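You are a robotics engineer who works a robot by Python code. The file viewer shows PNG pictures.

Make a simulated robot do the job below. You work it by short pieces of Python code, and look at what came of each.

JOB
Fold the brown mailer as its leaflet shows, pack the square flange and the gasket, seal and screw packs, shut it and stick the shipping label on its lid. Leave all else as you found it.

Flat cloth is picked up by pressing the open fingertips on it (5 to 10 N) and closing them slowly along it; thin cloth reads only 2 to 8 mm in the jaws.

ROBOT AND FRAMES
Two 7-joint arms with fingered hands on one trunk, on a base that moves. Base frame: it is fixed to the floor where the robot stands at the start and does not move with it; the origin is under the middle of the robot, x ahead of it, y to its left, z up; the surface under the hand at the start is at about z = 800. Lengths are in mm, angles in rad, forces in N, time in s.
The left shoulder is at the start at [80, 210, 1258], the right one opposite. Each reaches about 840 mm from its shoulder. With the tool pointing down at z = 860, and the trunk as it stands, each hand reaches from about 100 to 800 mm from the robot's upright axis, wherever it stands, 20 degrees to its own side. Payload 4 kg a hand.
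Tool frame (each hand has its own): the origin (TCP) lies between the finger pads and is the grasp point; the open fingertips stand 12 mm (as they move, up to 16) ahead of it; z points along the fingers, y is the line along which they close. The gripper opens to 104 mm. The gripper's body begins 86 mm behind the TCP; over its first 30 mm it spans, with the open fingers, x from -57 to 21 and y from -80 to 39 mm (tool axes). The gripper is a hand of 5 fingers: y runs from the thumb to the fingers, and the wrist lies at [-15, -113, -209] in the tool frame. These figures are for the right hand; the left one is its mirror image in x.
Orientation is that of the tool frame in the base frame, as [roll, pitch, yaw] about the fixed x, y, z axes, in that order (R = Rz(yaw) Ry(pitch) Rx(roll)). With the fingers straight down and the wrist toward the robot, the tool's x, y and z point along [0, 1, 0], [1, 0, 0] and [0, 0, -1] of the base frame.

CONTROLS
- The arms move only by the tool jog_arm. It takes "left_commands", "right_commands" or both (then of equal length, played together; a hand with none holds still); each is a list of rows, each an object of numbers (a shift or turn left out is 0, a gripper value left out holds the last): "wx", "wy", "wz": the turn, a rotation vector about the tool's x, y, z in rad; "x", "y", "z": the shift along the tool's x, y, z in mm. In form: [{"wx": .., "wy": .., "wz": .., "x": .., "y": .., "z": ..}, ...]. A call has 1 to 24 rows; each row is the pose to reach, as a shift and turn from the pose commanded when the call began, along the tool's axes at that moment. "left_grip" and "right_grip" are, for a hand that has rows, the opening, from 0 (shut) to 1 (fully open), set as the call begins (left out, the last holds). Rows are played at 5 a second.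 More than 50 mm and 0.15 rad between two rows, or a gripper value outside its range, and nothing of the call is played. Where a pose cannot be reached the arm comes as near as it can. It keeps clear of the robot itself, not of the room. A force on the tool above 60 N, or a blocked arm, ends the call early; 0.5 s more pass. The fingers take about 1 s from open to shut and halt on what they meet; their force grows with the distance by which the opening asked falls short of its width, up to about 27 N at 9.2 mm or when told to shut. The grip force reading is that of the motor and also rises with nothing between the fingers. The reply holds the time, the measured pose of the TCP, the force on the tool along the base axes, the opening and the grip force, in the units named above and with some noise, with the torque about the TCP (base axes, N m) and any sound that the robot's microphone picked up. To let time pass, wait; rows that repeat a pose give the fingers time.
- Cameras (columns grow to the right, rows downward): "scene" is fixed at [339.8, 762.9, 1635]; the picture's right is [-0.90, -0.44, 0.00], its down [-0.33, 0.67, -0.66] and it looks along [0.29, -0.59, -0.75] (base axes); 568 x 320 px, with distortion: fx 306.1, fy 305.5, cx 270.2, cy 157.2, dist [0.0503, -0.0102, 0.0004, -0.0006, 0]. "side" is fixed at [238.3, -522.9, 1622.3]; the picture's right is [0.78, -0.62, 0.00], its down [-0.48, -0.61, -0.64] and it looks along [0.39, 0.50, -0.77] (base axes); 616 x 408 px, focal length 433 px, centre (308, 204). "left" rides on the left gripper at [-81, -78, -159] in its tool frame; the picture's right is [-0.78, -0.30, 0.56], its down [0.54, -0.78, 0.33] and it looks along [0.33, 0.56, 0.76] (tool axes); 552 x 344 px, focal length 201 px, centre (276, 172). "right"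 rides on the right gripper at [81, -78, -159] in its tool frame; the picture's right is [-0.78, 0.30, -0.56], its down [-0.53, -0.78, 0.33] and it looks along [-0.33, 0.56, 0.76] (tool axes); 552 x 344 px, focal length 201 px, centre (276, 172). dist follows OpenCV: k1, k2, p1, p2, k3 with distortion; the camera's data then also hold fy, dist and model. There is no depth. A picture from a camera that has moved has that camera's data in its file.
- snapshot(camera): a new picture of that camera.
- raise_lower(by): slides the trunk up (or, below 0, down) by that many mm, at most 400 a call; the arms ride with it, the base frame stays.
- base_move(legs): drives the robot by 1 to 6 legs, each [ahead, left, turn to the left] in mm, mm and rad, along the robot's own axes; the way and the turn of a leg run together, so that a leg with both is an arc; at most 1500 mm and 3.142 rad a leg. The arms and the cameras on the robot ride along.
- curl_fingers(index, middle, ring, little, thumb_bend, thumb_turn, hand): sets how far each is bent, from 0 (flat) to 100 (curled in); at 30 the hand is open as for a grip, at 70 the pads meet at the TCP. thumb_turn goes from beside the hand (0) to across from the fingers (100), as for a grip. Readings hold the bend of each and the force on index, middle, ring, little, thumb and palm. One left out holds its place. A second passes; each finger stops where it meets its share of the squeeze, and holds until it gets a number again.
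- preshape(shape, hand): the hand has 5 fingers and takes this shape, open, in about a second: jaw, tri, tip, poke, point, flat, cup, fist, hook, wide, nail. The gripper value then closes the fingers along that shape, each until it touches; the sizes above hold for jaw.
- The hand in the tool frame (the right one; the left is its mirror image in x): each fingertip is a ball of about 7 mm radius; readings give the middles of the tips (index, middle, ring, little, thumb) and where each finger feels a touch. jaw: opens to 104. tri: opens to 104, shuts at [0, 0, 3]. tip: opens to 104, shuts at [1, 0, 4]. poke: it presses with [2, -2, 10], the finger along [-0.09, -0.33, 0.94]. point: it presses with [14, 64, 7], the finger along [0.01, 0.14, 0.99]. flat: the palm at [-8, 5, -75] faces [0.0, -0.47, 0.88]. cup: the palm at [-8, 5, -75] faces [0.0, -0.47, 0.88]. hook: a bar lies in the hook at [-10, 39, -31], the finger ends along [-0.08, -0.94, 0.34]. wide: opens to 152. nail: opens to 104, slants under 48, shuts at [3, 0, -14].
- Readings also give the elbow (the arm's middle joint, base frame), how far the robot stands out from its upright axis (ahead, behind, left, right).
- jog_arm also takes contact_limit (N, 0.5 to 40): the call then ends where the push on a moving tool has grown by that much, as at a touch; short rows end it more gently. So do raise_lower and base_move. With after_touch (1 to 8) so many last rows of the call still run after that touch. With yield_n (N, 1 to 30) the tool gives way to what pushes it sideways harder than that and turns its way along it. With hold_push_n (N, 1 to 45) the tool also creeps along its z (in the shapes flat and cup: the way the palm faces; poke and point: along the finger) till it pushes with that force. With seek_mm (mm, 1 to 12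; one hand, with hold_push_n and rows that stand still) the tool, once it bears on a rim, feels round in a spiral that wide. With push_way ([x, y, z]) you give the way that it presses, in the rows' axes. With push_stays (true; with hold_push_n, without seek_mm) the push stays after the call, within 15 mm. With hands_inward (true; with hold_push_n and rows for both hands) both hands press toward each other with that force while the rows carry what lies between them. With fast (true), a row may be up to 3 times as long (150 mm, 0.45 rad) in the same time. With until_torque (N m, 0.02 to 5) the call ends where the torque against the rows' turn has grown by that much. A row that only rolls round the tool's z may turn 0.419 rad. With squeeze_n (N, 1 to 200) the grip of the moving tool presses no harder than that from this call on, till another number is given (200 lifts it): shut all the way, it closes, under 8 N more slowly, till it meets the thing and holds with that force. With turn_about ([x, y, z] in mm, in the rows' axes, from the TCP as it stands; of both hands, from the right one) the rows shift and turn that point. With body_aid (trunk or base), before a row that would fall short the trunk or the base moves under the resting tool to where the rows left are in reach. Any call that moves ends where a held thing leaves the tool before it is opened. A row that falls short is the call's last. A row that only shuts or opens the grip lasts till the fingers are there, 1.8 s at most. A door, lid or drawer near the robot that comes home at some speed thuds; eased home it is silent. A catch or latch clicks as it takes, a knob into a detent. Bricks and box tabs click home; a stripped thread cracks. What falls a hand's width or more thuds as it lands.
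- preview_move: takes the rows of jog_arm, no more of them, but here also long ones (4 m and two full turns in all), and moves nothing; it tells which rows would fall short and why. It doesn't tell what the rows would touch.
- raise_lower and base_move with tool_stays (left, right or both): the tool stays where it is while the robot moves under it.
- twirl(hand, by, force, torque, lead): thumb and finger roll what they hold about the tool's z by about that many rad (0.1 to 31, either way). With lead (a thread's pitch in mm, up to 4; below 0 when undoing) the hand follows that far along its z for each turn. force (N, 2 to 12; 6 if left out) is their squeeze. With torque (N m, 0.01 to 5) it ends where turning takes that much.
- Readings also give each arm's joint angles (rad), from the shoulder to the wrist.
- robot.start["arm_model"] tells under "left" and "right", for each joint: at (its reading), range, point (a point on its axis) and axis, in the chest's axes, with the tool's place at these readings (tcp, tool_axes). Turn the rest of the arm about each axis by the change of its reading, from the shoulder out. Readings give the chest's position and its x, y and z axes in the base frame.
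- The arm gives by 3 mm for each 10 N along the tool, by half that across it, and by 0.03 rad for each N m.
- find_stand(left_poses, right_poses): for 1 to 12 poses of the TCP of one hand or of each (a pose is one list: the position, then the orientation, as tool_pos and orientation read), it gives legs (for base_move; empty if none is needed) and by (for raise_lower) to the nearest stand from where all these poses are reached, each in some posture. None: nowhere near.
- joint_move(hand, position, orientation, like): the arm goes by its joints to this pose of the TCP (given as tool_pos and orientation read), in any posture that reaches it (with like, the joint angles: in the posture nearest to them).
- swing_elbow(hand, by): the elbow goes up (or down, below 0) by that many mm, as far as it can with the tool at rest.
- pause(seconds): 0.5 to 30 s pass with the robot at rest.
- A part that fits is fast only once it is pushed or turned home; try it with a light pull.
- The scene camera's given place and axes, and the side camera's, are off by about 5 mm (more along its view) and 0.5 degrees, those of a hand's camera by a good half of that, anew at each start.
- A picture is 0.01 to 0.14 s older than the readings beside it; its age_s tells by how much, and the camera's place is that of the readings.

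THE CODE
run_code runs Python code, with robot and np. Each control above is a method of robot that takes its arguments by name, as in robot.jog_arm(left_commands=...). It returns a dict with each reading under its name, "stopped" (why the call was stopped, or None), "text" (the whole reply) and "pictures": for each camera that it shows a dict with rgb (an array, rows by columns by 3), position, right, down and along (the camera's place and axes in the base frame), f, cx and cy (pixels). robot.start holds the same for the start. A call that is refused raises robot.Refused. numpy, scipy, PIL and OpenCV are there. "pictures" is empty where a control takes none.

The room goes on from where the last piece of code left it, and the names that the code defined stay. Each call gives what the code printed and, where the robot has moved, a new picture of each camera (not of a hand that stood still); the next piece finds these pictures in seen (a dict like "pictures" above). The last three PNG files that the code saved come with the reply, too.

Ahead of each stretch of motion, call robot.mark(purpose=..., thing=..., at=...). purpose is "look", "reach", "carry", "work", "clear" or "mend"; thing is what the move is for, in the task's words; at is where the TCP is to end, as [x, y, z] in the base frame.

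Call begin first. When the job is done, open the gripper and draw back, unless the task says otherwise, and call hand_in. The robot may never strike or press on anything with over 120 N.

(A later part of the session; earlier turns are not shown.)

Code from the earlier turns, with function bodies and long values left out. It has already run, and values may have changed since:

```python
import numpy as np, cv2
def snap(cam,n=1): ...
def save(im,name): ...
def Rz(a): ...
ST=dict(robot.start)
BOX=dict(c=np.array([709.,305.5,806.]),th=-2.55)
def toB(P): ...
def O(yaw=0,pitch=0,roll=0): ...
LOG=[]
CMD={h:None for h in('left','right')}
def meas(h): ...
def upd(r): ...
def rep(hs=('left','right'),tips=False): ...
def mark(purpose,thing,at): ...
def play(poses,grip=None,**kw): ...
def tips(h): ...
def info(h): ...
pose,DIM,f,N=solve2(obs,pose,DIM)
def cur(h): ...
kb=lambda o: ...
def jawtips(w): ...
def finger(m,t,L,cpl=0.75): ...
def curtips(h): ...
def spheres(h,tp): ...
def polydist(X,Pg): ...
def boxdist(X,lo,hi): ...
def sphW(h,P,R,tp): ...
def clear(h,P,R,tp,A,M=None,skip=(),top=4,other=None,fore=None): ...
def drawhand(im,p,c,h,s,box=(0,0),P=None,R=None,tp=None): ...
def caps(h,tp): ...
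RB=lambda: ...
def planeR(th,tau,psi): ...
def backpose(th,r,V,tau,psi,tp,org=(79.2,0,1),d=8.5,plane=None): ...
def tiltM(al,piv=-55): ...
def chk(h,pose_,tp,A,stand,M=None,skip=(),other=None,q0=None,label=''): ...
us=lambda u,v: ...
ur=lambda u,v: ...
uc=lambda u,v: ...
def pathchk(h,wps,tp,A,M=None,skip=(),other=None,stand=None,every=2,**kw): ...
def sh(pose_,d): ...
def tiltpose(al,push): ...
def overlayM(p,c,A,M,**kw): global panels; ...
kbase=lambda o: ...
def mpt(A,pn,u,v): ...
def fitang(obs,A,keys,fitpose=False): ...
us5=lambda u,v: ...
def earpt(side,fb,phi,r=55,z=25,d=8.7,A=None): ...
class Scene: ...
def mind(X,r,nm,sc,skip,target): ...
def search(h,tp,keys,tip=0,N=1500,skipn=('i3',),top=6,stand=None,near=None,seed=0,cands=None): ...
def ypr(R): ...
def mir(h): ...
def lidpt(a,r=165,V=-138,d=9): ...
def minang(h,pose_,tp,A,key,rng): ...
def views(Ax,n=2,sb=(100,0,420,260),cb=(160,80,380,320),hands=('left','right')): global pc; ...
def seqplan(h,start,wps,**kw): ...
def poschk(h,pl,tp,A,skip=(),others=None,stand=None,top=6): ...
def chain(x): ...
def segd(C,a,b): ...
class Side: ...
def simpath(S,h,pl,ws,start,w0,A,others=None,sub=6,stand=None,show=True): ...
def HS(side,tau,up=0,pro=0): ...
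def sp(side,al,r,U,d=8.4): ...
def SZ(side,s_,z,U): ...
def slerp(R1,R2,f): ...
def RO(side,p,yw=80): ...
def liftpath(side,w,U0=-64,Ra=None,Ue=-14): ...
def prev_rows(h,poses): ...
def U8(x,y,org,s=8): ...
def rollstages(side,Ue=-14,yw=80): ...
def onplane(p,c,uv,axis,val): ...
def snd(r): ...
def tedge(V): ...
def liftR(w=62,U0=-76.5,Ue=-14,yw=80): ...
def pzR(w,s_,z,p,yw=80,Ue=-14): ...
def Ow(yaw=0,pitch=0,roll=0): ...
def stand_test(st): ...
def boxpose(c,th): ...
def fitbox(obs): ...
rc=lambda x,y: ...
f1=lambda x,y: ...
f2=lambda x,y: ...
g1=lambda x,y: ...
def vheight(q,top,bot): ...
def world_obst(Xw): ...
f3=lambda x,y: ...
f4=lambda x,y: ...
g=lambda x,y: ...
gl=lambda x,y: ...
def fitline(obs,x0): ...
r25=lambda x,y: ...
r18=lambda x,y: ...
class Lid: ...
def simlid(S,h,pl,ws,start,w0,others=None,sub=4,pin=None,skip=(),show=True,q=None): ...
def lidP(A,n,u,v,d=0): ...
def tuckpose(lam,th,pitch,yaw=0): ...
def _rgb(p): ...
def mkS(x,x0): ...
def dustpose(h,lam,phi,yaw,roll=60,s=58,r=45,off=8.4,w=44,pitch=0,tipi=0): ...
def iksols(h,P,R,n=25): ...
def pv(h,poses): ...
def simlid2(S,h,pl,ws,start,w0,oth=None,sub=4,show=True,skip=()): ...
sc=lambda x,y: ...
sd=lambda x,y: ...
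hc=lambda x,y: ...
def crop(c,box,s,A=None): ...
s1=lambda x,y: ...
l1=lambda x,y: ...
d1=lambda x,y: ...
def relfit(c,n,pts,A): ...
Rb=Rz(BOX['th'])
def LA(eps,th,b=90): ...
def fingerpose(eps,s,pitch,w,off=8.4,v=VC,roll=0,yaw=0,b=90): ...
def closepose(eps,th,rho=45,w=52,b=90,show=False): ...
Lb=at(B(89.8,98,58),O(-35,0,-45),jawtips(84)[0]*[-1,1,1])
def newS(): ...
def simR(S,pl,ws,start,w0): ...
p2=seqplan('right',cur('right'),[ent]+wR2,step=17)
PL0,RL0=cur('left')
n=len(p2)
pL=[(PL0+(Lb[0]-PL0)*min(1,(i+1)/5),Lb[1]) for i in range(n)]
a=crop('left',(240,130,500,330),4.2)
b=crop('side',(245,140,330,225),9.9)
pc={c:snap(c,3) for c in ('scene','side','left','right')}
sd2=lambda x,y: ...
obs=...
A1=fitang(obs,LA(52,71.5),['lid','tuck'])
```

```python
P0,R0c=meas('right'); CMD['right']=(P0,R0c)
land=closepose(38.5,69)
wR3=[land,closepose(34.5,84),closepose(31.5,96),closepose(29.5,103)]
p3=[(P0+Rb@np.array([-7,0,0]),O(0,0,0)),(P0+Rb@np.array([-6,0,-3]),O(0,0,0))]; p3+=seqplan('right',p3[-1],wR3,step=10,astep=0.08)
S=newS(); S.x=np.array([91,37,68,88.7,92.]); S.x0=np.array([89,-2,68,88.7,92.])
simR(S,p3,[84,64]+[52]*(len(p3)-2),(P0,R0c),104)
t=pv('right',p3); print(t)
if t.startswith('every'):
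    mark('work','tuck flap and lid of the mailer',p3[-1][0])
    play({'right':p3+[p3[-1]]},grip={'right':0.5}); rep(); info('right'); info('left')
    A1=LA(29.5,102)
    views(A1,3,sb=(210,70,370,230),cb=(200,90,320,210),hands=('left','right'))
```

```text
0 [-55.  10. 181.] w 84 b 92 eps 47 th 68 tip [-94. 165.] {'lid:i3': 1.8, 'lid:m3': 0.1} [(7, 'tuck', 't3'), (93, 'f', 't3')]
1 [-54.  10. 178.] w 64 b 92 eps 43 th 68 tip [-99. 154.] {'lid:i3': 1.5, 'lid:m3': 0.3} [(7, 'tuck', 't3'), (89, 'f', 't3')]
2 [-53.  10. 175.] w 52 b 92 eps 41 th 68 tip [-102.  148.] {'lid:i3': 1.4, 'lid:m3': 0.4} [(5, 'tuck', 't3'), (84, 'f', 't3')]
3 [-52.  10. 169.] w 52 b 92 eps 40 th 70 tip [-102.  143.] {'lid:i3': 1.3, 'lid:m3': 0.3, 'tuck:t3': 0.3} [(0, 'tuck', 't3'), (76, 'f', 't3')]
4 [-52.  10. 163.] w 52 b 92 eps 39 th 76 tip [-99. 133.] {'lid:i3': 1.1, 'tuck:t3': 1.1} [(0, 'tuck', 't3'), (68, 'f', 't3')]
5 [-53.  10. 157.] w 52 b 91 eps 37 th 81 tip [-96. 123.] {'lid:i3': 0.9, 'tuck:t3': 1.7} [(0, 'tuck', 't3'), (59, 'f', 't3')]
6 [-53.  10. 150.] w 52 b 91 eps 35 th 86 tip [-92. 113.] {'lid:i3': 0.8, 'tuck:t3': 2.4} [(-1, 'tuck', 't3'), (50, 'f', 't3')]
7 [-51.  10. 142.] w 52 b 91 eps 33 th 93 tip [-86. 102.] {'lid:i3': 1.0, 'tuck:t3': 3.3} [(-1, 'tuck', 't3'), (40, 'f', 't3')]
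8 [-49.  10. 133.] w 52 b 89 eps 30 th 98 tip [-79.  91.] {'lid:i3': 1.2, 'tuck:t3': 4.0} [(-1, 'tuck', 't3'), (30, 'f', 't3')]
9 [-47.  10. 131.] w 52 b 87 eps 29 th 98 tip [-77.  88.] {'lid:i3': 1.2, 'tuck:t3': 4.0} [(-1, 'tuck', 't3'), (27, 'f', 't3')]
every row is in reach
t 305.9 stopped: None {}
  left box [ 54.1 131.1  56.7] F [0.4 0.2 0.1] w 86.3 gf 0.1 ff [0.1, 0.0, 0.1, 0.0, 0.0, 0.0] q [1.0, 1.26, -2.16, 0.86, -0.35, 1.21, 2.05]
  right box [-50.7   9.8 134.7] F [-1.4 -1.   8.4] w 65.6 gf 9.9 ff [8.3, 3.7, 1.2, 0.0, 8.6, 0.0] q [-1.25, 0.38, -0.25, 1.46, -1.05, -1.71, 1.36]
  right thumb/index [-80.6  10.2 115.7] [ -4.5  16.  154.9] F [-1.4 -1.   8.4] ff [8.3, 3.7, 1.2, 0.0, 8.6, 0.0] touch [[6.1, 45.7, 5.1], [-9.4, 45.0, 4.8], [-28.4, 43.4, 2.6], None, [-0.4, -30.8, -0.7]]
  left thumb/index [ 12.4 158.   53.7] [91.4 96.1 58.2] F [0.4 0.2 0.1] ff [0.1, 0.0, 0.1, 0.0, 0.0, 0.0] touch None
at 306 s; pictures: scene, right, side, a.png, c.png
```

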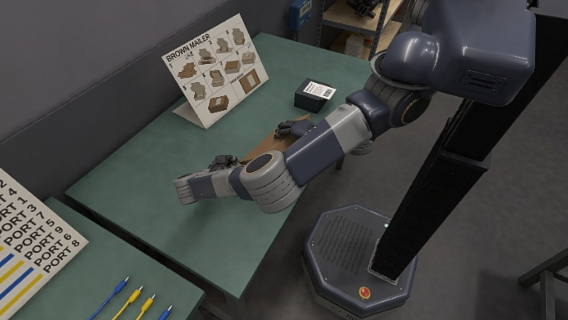

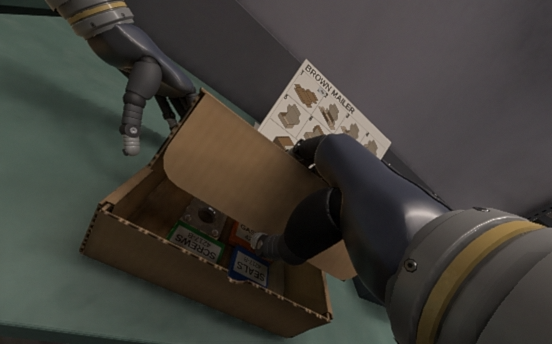

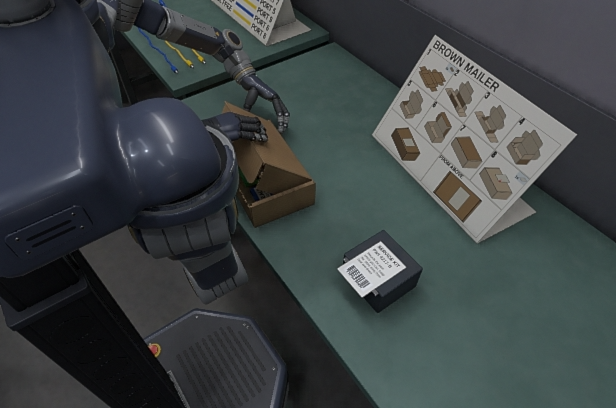

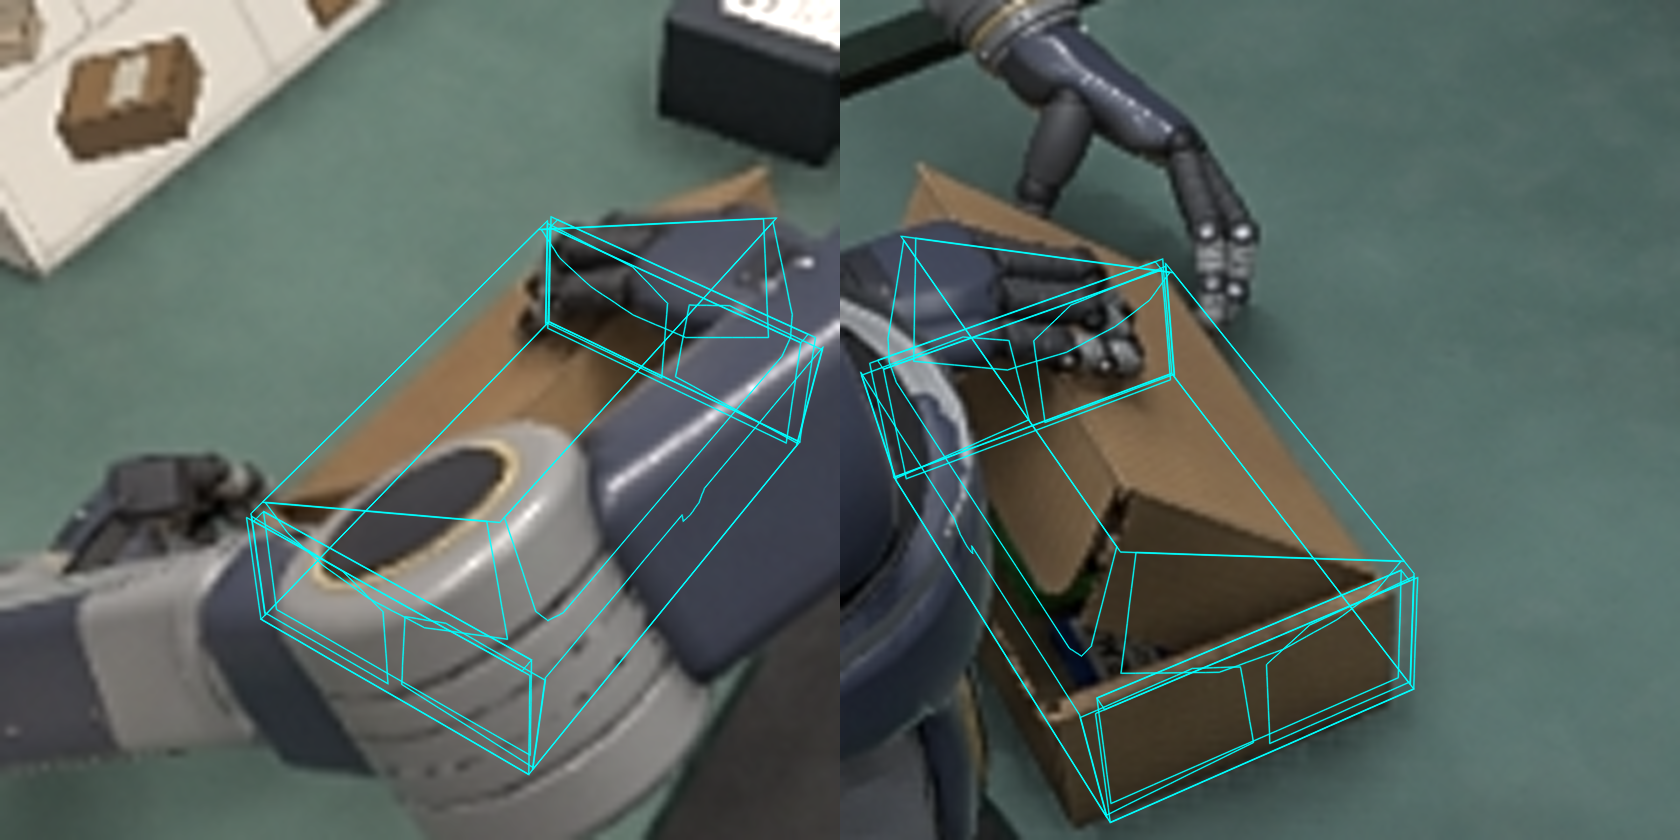

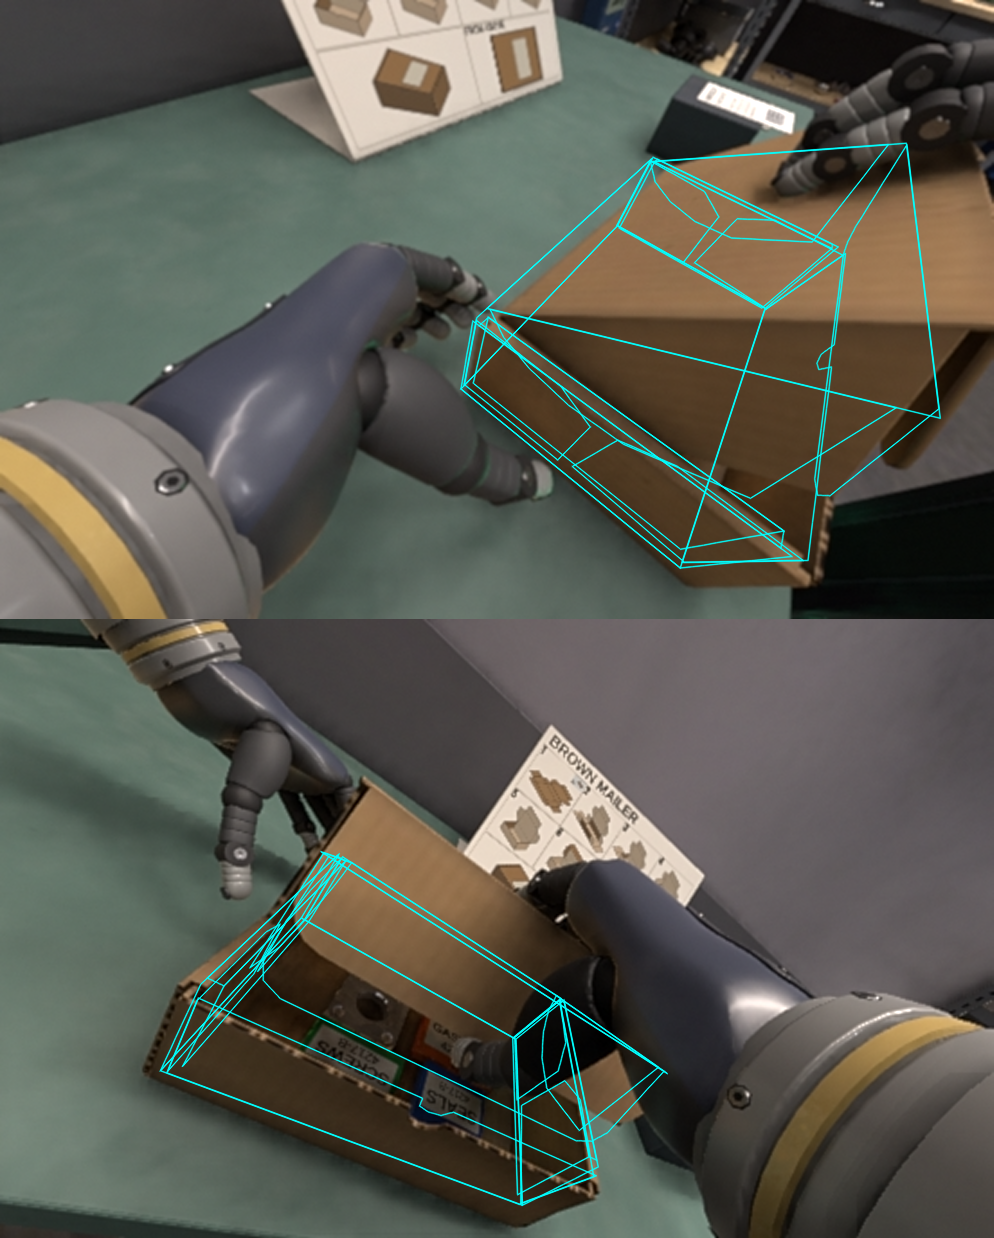

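```python
a=crop('left',(250,70,552,344),3.066); b=crop('side',(215,90,335,235),840/145)
print(a.shape,b.shape)
save(np.hstack([a[:838],b[:838]]),'a.png')
save(crop('right',(60,70,380,344),4),'c.png')
```

```text
(840, 926, 3) (840, 695, 3)
at 306 s; pictures: a.png, c.png
```

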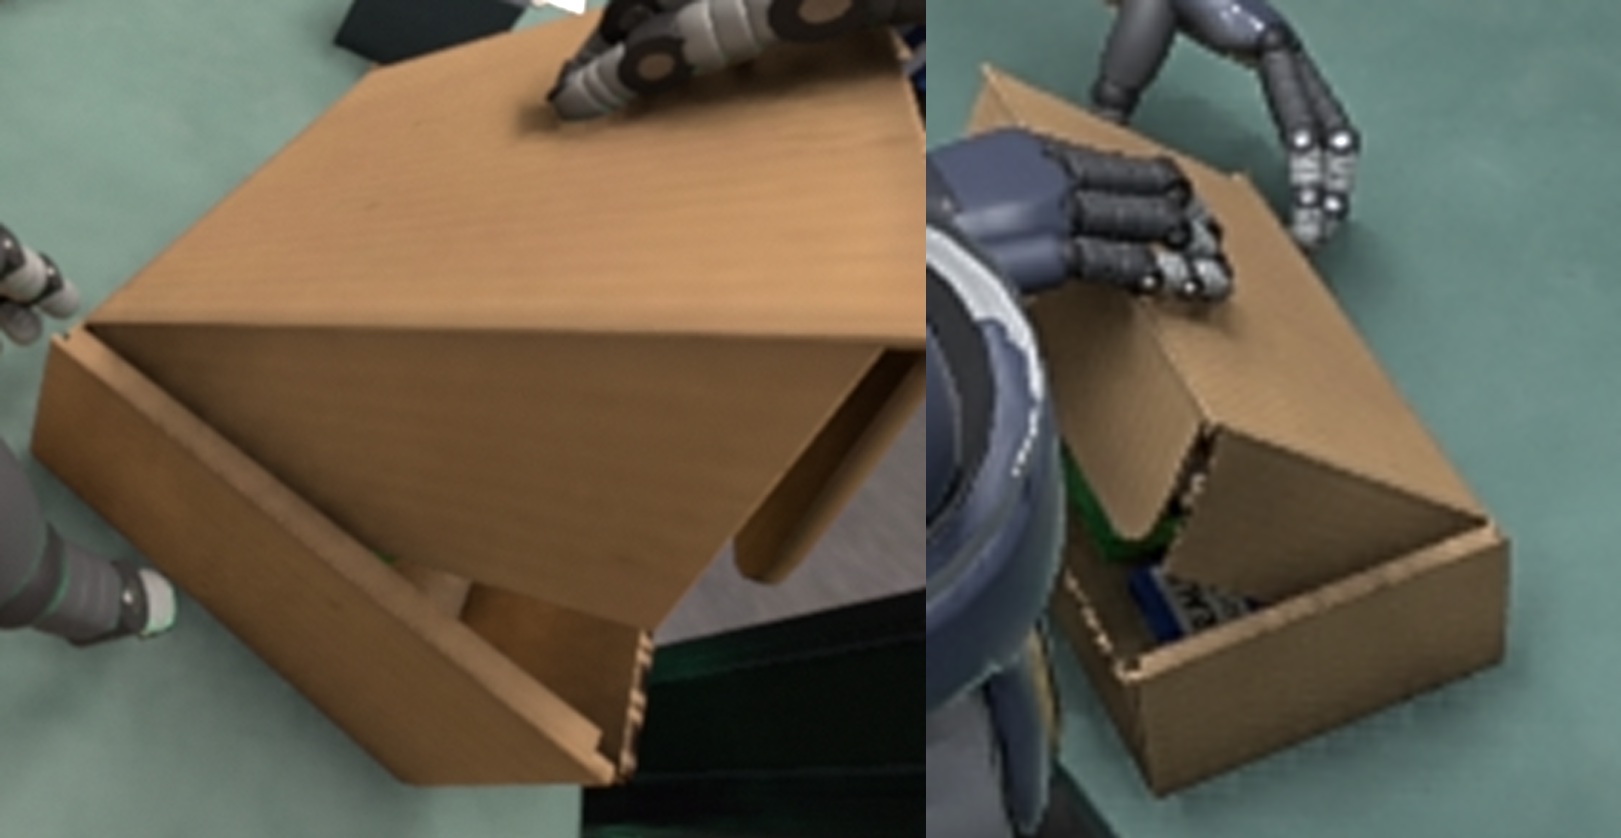

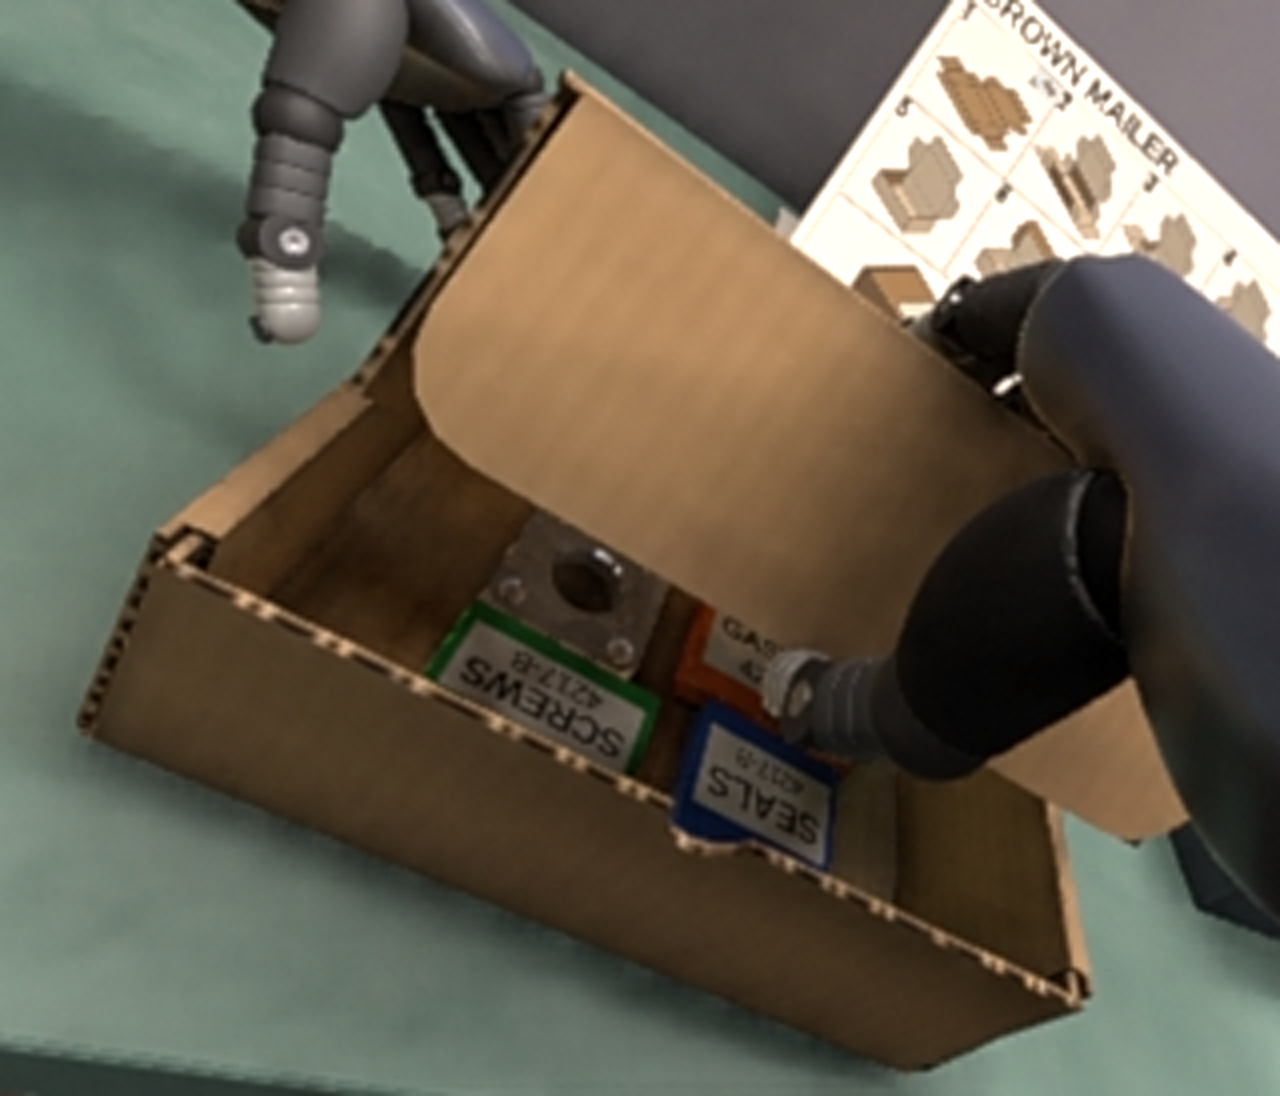

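```python
lc=lambda x,y:U8(x,y,(250,70),3.066); sc2=lambda x,y:U8(x-926,y,(215,90),840/145); rc=lambda x,y:U8(x,y,(60,70),4)
a_,b_,hb,ld,d_=DIM['a'],DIM['b'],DIM['hb'],DIM['lid'],DIM['d']
L_,S_,R_=pc['left'],pc['side'],pc['right']
obs=[('left',L_,'lid',hb,d_,lc(88,326)),('left',L_,'lid',hb,-d_,lc(375,70)),('left',L_,'dL',303,d_,lc(884,350)),('left',L_,'dL',278,182,lc(650,628)),
('left',L_,'base',a_,b_+1,lc(32,450)),('left',L_,'base',-a_,b_+1,lc(405,783)),('left',L_,'f',-hb,DIM['e'],lc(625,778)),
('side',S_,'lid',ld,d_,sc2(988,67)),('side',S_,'lid',ld,-d_,sc2(1213,425)),('side',S_,'lid',hb,-d_,sc2(1488,520)),('side',S_,'lid',hb,d_,sc2(1240,178)),
('side',S_,'base',-a_,-b_,sc2(1160,798)),('side',S_,'base',a_,-b_,sc2(1503,660)),('side',S_,'dR',278,-182,sc2(1165,565)),('side',S_,'tuck',375,-104,sc2(1130,540)),
('right',R_,'lid',ld,d_,rc(568,75)),('right',R_,'dL',278,182,rc(355,390)),('right',R_,'base',-a_,b_,rc(85,730)),('right',R_,'base',-a_,-b_,rc(915,1070)),('right',R_,'f',-hb,-DIM['e'],rc(1080,1005)),('right',R_,'tuck',375,104,rc(432,425))]
A1=fitang(obs,LA(40,100),['b','lid','tuck','dL','dR','f'],True)
print(180-A1['b']-A1['lid'])
```

```text
{'b': 92.5, 'lid': 43.9, 'tuck': 104.4, 'dL': 88.7, 'dR': 95.9, 'f': 86.0} [623.3 131.1 -10.8] res [0.1, -0.8, -2.2, 1.6, -0.2, -5.4, 0.5, -0.4, -1.0, 1.3, -1.3, -1.2, 0.7, -1.7, -1.0, 0.7, -0.4, -0.2, -0.5, 0.1, 1.5, 2.6, -0.1, -0.0, 0.0, -0.2, -0.5, 0.2, 0.6, 0.2, -1.6, 0.9, -2.8, 1.1, -1.1, 1.1, -0.6, -0.0, 1.0, 0.1, -5.9, -6.8]
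43.6
at 306 s; pictures: none, as the robot has not moved
```

```python
BOX_old=dict(BOX); BOX.update(c=np.array([623.3,131.1,800.]),th=-10.8); Rb=Rz(BOX['th'])
F=Rb.T@np.array(LOG[-1].get('right_mean force',ST['right_force'])); Tq=Rb.T@np.array(ST['right_torque'])*1000
r_=toB(meas('right')[0])-np.array([77,0,78]); print('moment about hinge on hand',np.cross(r_,F)+Tq,F,Tq)
print({k:v for k,v in ST.items() if k.startswith('right_') and ('bend' in k or 'finger' in k)})
print('tuck tip',toB(lidP(A1,'tuck',379.5,0)),'thumb',tips('right')[4])
```

```text
moment about hinge on hand [132.8 322.7 166. ] [-1.3 -1.1  8.4] [  12.3 -598.3   30. ]
{'right_bend': [38.0, 37.0, 38.0, 35.0, 54.0, 99.0], 'right_finger forces': [8.3, 3.7, 1.2, 0.0, 8.6, 0.0], 'right_fingertips': [[6.2, 50.3, 3.4], [-11.2, 50.5, 3.0], [-27.5, 49.0, 1.2], [-42.6, 53.0, -17.0], [0.3, -35.3, 3.1]]}
tuck tip [-69.8  -0.  124.4] thumb [-71.5   6.4 115.7]
at 306 s; pictures: none, as the robot has not moved
```

```python
mark('mend','tuck flap of the mailer',meas('right')[0])
upd(robot.curl_fingers(thumb_bend=18,hand='right')); CMD['right']=None
rep(tips=True); info('right'); print(ST['right_bend'])
A2={**A1,'tuck':75}
views(A2,3,sb=(210,70,370,230),cb=(200,90,320,210),hands=('left','right'))
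```

```text
t 307.0 stopped: None {}
  left box [ 59.3 132.3  56.5] F [-0.9 -1.  -0.5] w 86.3 gf 0.1 ff [0.0, 0.1, 0.1, 0.1, 0.1, 0.0] q [1.0, 1.26, -2.16, 0.87, -0.35, 1.21, 2.05]
    tips tool [[-6.2, 50.6, 4.2], [11.0, 49.5, 4.6], [28.1, 50.5, -0.1], [42.3, 48.4, -14.0], [0.8, -49.6, 3.3]] 
    tips box [[97.7, 98.7, 58.0], [103.3, 109.2, 45.5], [112.5, 121.6, 36.7], [121.5, 139.5, 36.5], [16.6, 157.8, 53.5]]
  right box [-39.9   7.  130. ] F [ 0.7 -0.2  2.3] w 101.4 gf 1.4 ff [0.8, 0.8, 0.2, 0.0, 0.3, 0.0] q [-1.25, 0.38, -0.24, 1.46, -1.04, -1.71, 1.36]
    tips tool [[6.6, 51.5, 3.0], [-11.4, 50.8, 3.0], [-27.3, 50.6, 1.5], [-42.6, 53.0, -17.0], [-6.7, -64.6, -0.8]] 
    tips box [[7.2, 15.4, 150.3], [7.3, -2.6, 150.0], [7.0, -18.5, 151.2], [1.5, -34.1, 168.8], [-97.8, -1.8, 101.9]]
  right thumb/index [-97.8  -1.8 101.9] [  7.2  15.4 150.3] F [-0.5 -0.1  3.7] ff [0.8, 0.8, 0.2, 0.0, 0.3, 0.0] touch [[5.0, 45.3, 4.9], [-10.4, 46.3, 6.3], [-26.9, 43.3, 3.0], None, [-1.2, -46.7, -32.7]]
[37.0, 36.0, 37.0, 36.0, 38.0, 99.0]
at 307 s; pictures: scene, right, side, a.png, c.png
```

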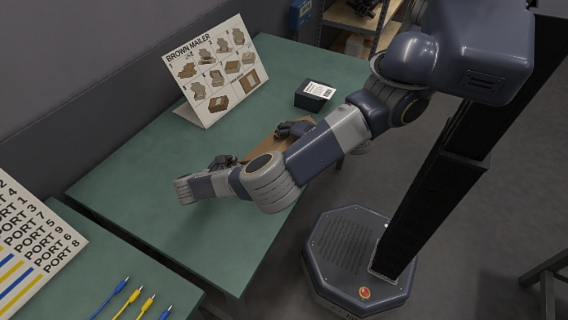

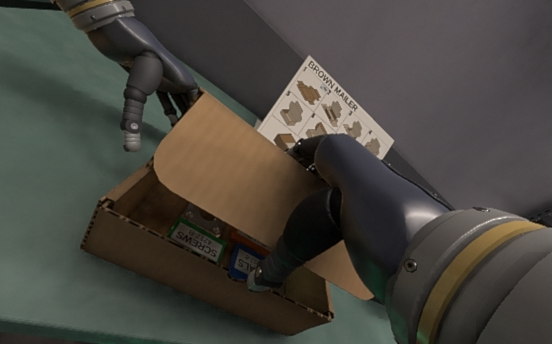

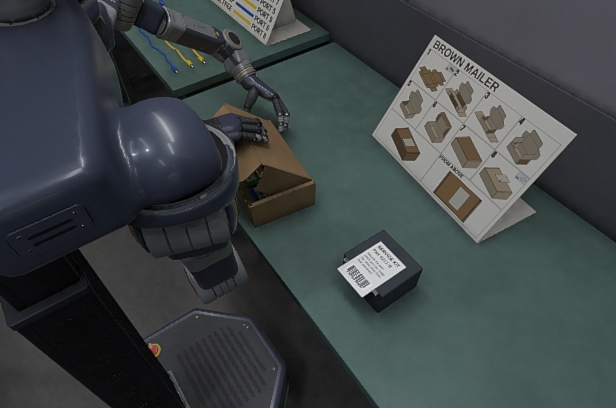

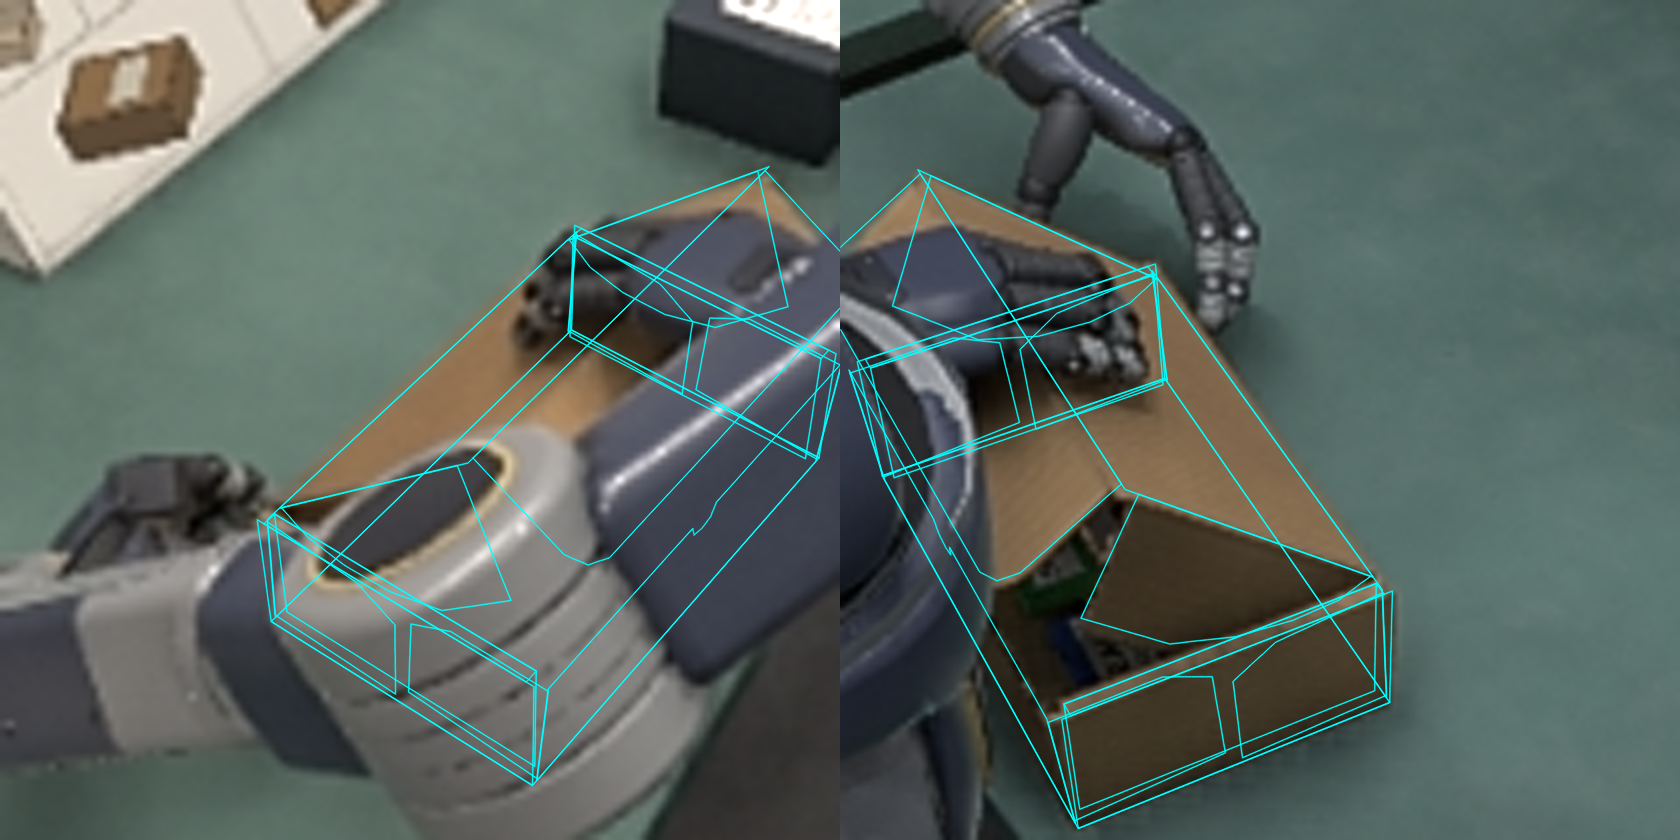

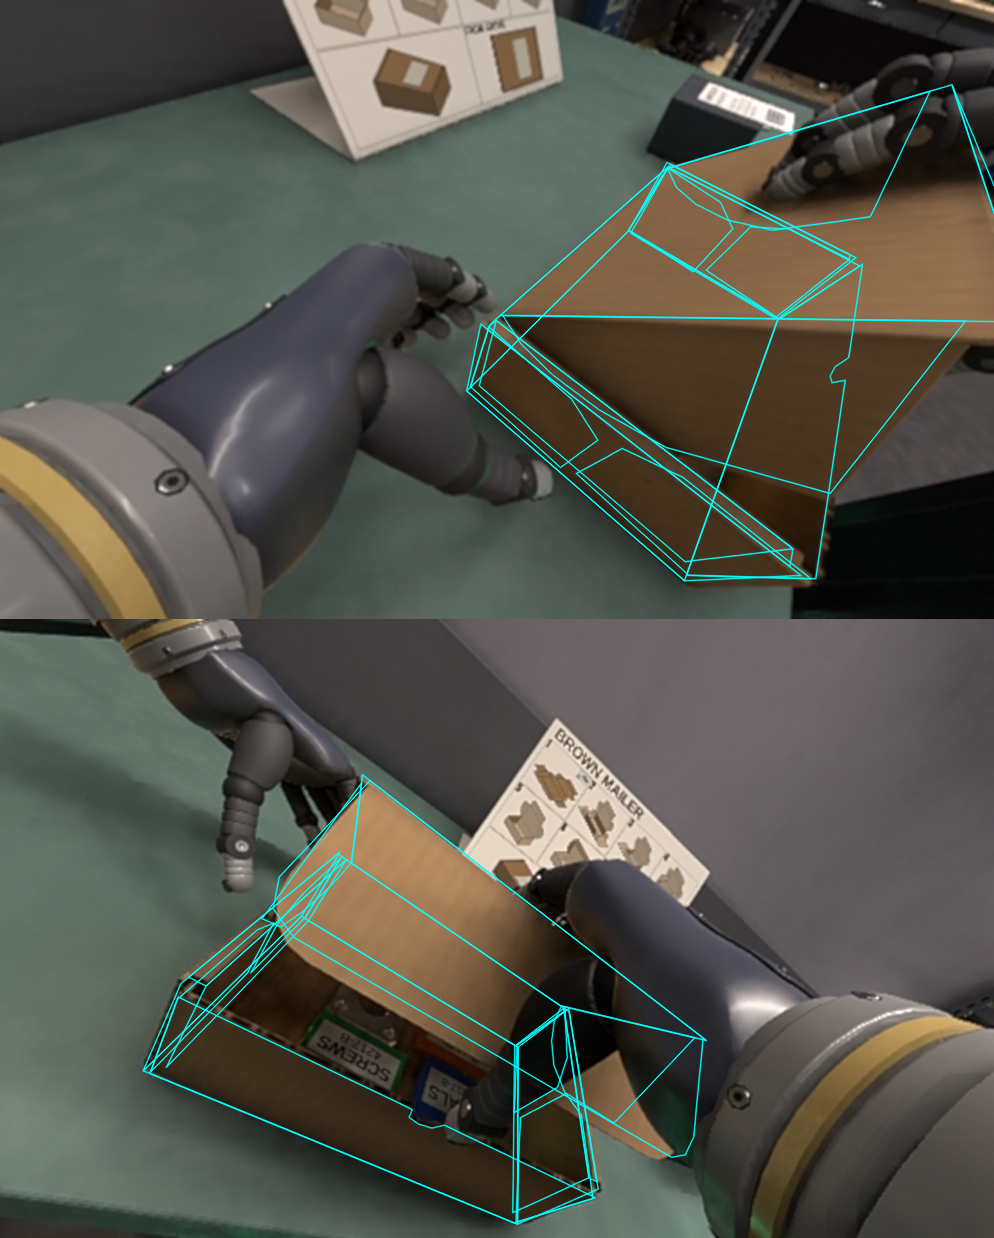

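```python
upd(robot.pause(seconds=0.6)); rep(('right',),tips=True); info('right'); print(ST['right_bend'])
```

```text
t 307.8 stopped: None {}
  right box [-40.    6.9 129.9] F [0.9 0.2 1.5] w 103.7 gf 1.8 ff [1.0, 0.8, 0.4, 0.1, 0.9, 0.1] q [-1.25, 0.38, -0.24, 1.46, -1.04, -1.71, 1.36]
    tips tool [[6.6, 51.5, 3.0], [-11.4, 50.8, 3.0], [-27.0, 50.0, 0.5], [-42.6, 53.0, -17.0], [-8.2, -66.3, -2.6]] 
    tips box [[7.1, 15.4, 150.2], [7.2, -2.6, 149.9], [6.0, -18.3, 151.7], [1.5, -34.1, 168.7], [-100.1, -3.6, 102.6]]
  right thumb/index [-100.1   -3.6  102.6] [  7.1  15.4 150.2] F [-0.2  0.1  2.2] ff [1.0, 0.8, 0.4, 0.1, 0.9, 0.1] touch [[6.4, 46.3, 4.7], [-9.8, 44.8, 6.3], [-27.5, 43.8, 2.5], None, [-0.2, -46.2, -33.2]]
[37.0, 36.0, 37.0, 36.0, 27.0, 94.0]
at 308 s; pictures: scene, side
```

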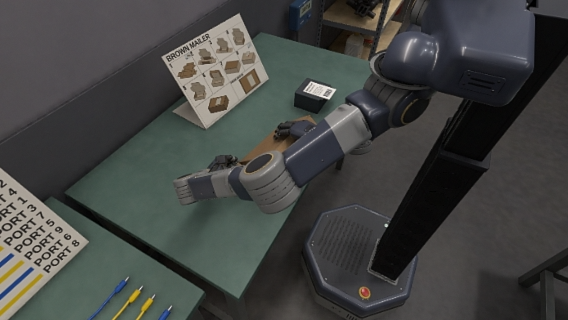

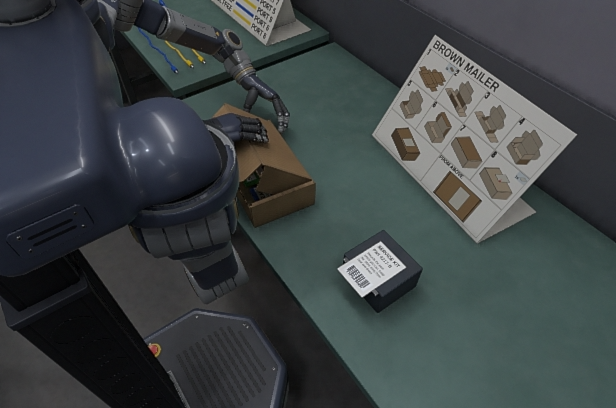

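```python
upd(robot.pause(seconds=0.6)); rep(('right',),tips=True); info('right'); print(ST['right_bend'])
print([ (l.get('right_bend'),l.get('right_fingertips')[4]) for l in LOG if l.get('right_bend') and (l['right_bend'][4]<30 or l['right_bend'][4]>58)][-12:])
print([ (l.get('left_bend'),l.get('left_fingertips')[4]) for l in LOG if l.get('left_bend') and (l['left_bend'][4]<30)][-6:])
```

```text
t 308.4 stopped: None {}
  right box [-40.    6.9 129.9] F [ 0.2 -0.3  1.8] w 103.7 gf 1.3 ff [1.0, 0.9, 0.5, 0.0, 0.8, 0.1] q [-1.25, 0.38, -0.24, 1.46, -1.04, -1.71, 1.36]
    tips tool [[6.6, 51.5, 3.0], [-11.4, 50.8, 3.0], [-27.0, 50.0, 0.5], [-42.6, 53.0, -17.0], [-8.2, -66.3, -2.6]] 
    tips box [[7.1, 15.4, 150.2], [7.2, -2.6, 149.9], [6.0, -18.3, 151.7], [1.5, -34.1, 168.7], [-100.1, -3.6, 102.6]]
  right thumb/index [-100.1   -3.6  102.6] [  7.1  15.4 150.2] F [0.3 0.3 2.5] ff [1.0, 0.9, 0.5, 0.0, 0.8, 0.1] touch [[5.3, 46.0, 5.4], [-9.5, 46.3, 5.8], [-27.6, 44.0, 2.9], None, [-0.5, -44.8, -33.8]]
[37.0, 36.0, 37.0, 36.0, 27.0, 94.0]
[([14.0, 16.0, 12.0, 0.0, 0.0, 100.0], [-0.1, -82.8, -15.1]), ([65.0, 64.0, 63.0, 64.0, 65.0, 100.0], [0.4, -12.1, 2.4]), ([70.0, 68.0, 67.0, 66.0, 66.0, 100.0], [0.9, -9.2, 0.4]), ([70.0, 68.0, 67.0, 66.0, 66.0, 100.0], [0.9, -9.2, 0.4]), ([70.0, 68.0, 67.0, 66.0, 66.0, 100.0], [0.9, -9.2, 0.4]), ([68.0, 66.0, 66.0, 66.0, 66.0, 100.0], [-0.4, -10.6, 1.8]), ([67.0, 67.0, 67.0, 68.0, 68.0, 100.0], [0.7, -7.3, 2.8]), ([59.0, 59.0, 58.0, 58.0, 59.0, 100.0], [-0.6, -22.1, 3.0]), ([60.0, 60.0, 58.0, 58.0, 60.0, 100.0], [0.2, -18.5, 2.2]), ([59.0, 59.0, 58.0, 58.0, 59.0, 100.0], [-0.3, -23.4, 2.4]), ([37.0, 36.0, 37.0, 36.0, 27.0, 94.0], [-8.2, -66.3, -2.6]), ([37.0, 36.0, 37.0, 36.0, 27.0, 94.0], [-8.2, -66.3, -2.6])]
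[]
at 308 s; pictures: scene, side
```

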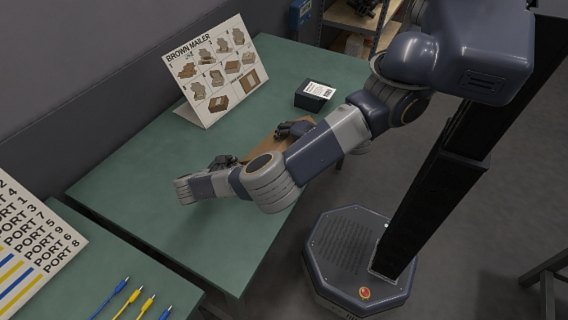

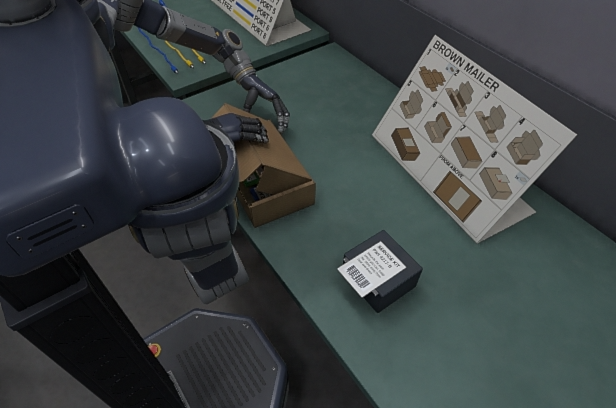

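```python
mark('mend','tuck flap of the mailer',meas('right')[0])
upd(robot.curl_fingers(index=25,middle=25,ring=25,little=25,hand='right')); CMD['right']=None
upd(robot.pause(seconds=0.5))
rep(('right',),tips=True); info('right'); print(ST['right_bend'])
A2={**A1,'lid':38,'tuck':80}
views(A2,3,sb=(210,70,370,230),cb=(200,90,320,210),hands=('left','right'))
```

```text
t 310.8 stopped: None {}
  right box [-41.9   6.9 130.1] F [ 0.4 -0.7  0.8] w 123.1 gf 1.3 ff [0.1, 0.1, 0.0, 1.6, 0.7, 0.0] q [-1.25, 0.38, -0.24, 1.46, -1.03, -1.71, 1.36]
    tips tool [[6.2, 65.9, -0.4], [-11.6, 67.2, 1.7], [-28.5, 65.4, -1.4], [-43.1, 59.8, -20.9], [2.6, -72.3, -2.0]] 
    tips box [[16.8, 15.2, 159.6], [19.5, -2.5, 158.3], [17.1, -19.5, 160.2], [4.0, -34.6, 175.3], [-107.7, 7.1, 100.0]]
  right thumb/index [-107.7    7.1  100. ] [ 16.8  15.2 159.6] F [0.2 0.  1.2] ff [0.1, 0.1, 0.0, 1.6, 0.7, 0.0] touch [None, None, None, [-45.9, 32.1, -50.2], [5.0, -36.5, -47.1]]
[26.0, 25.0, 26.0, 26.0, 15.0, 95.0]
at 311 s; pictures: scene, right, side, a.png, c.png
```

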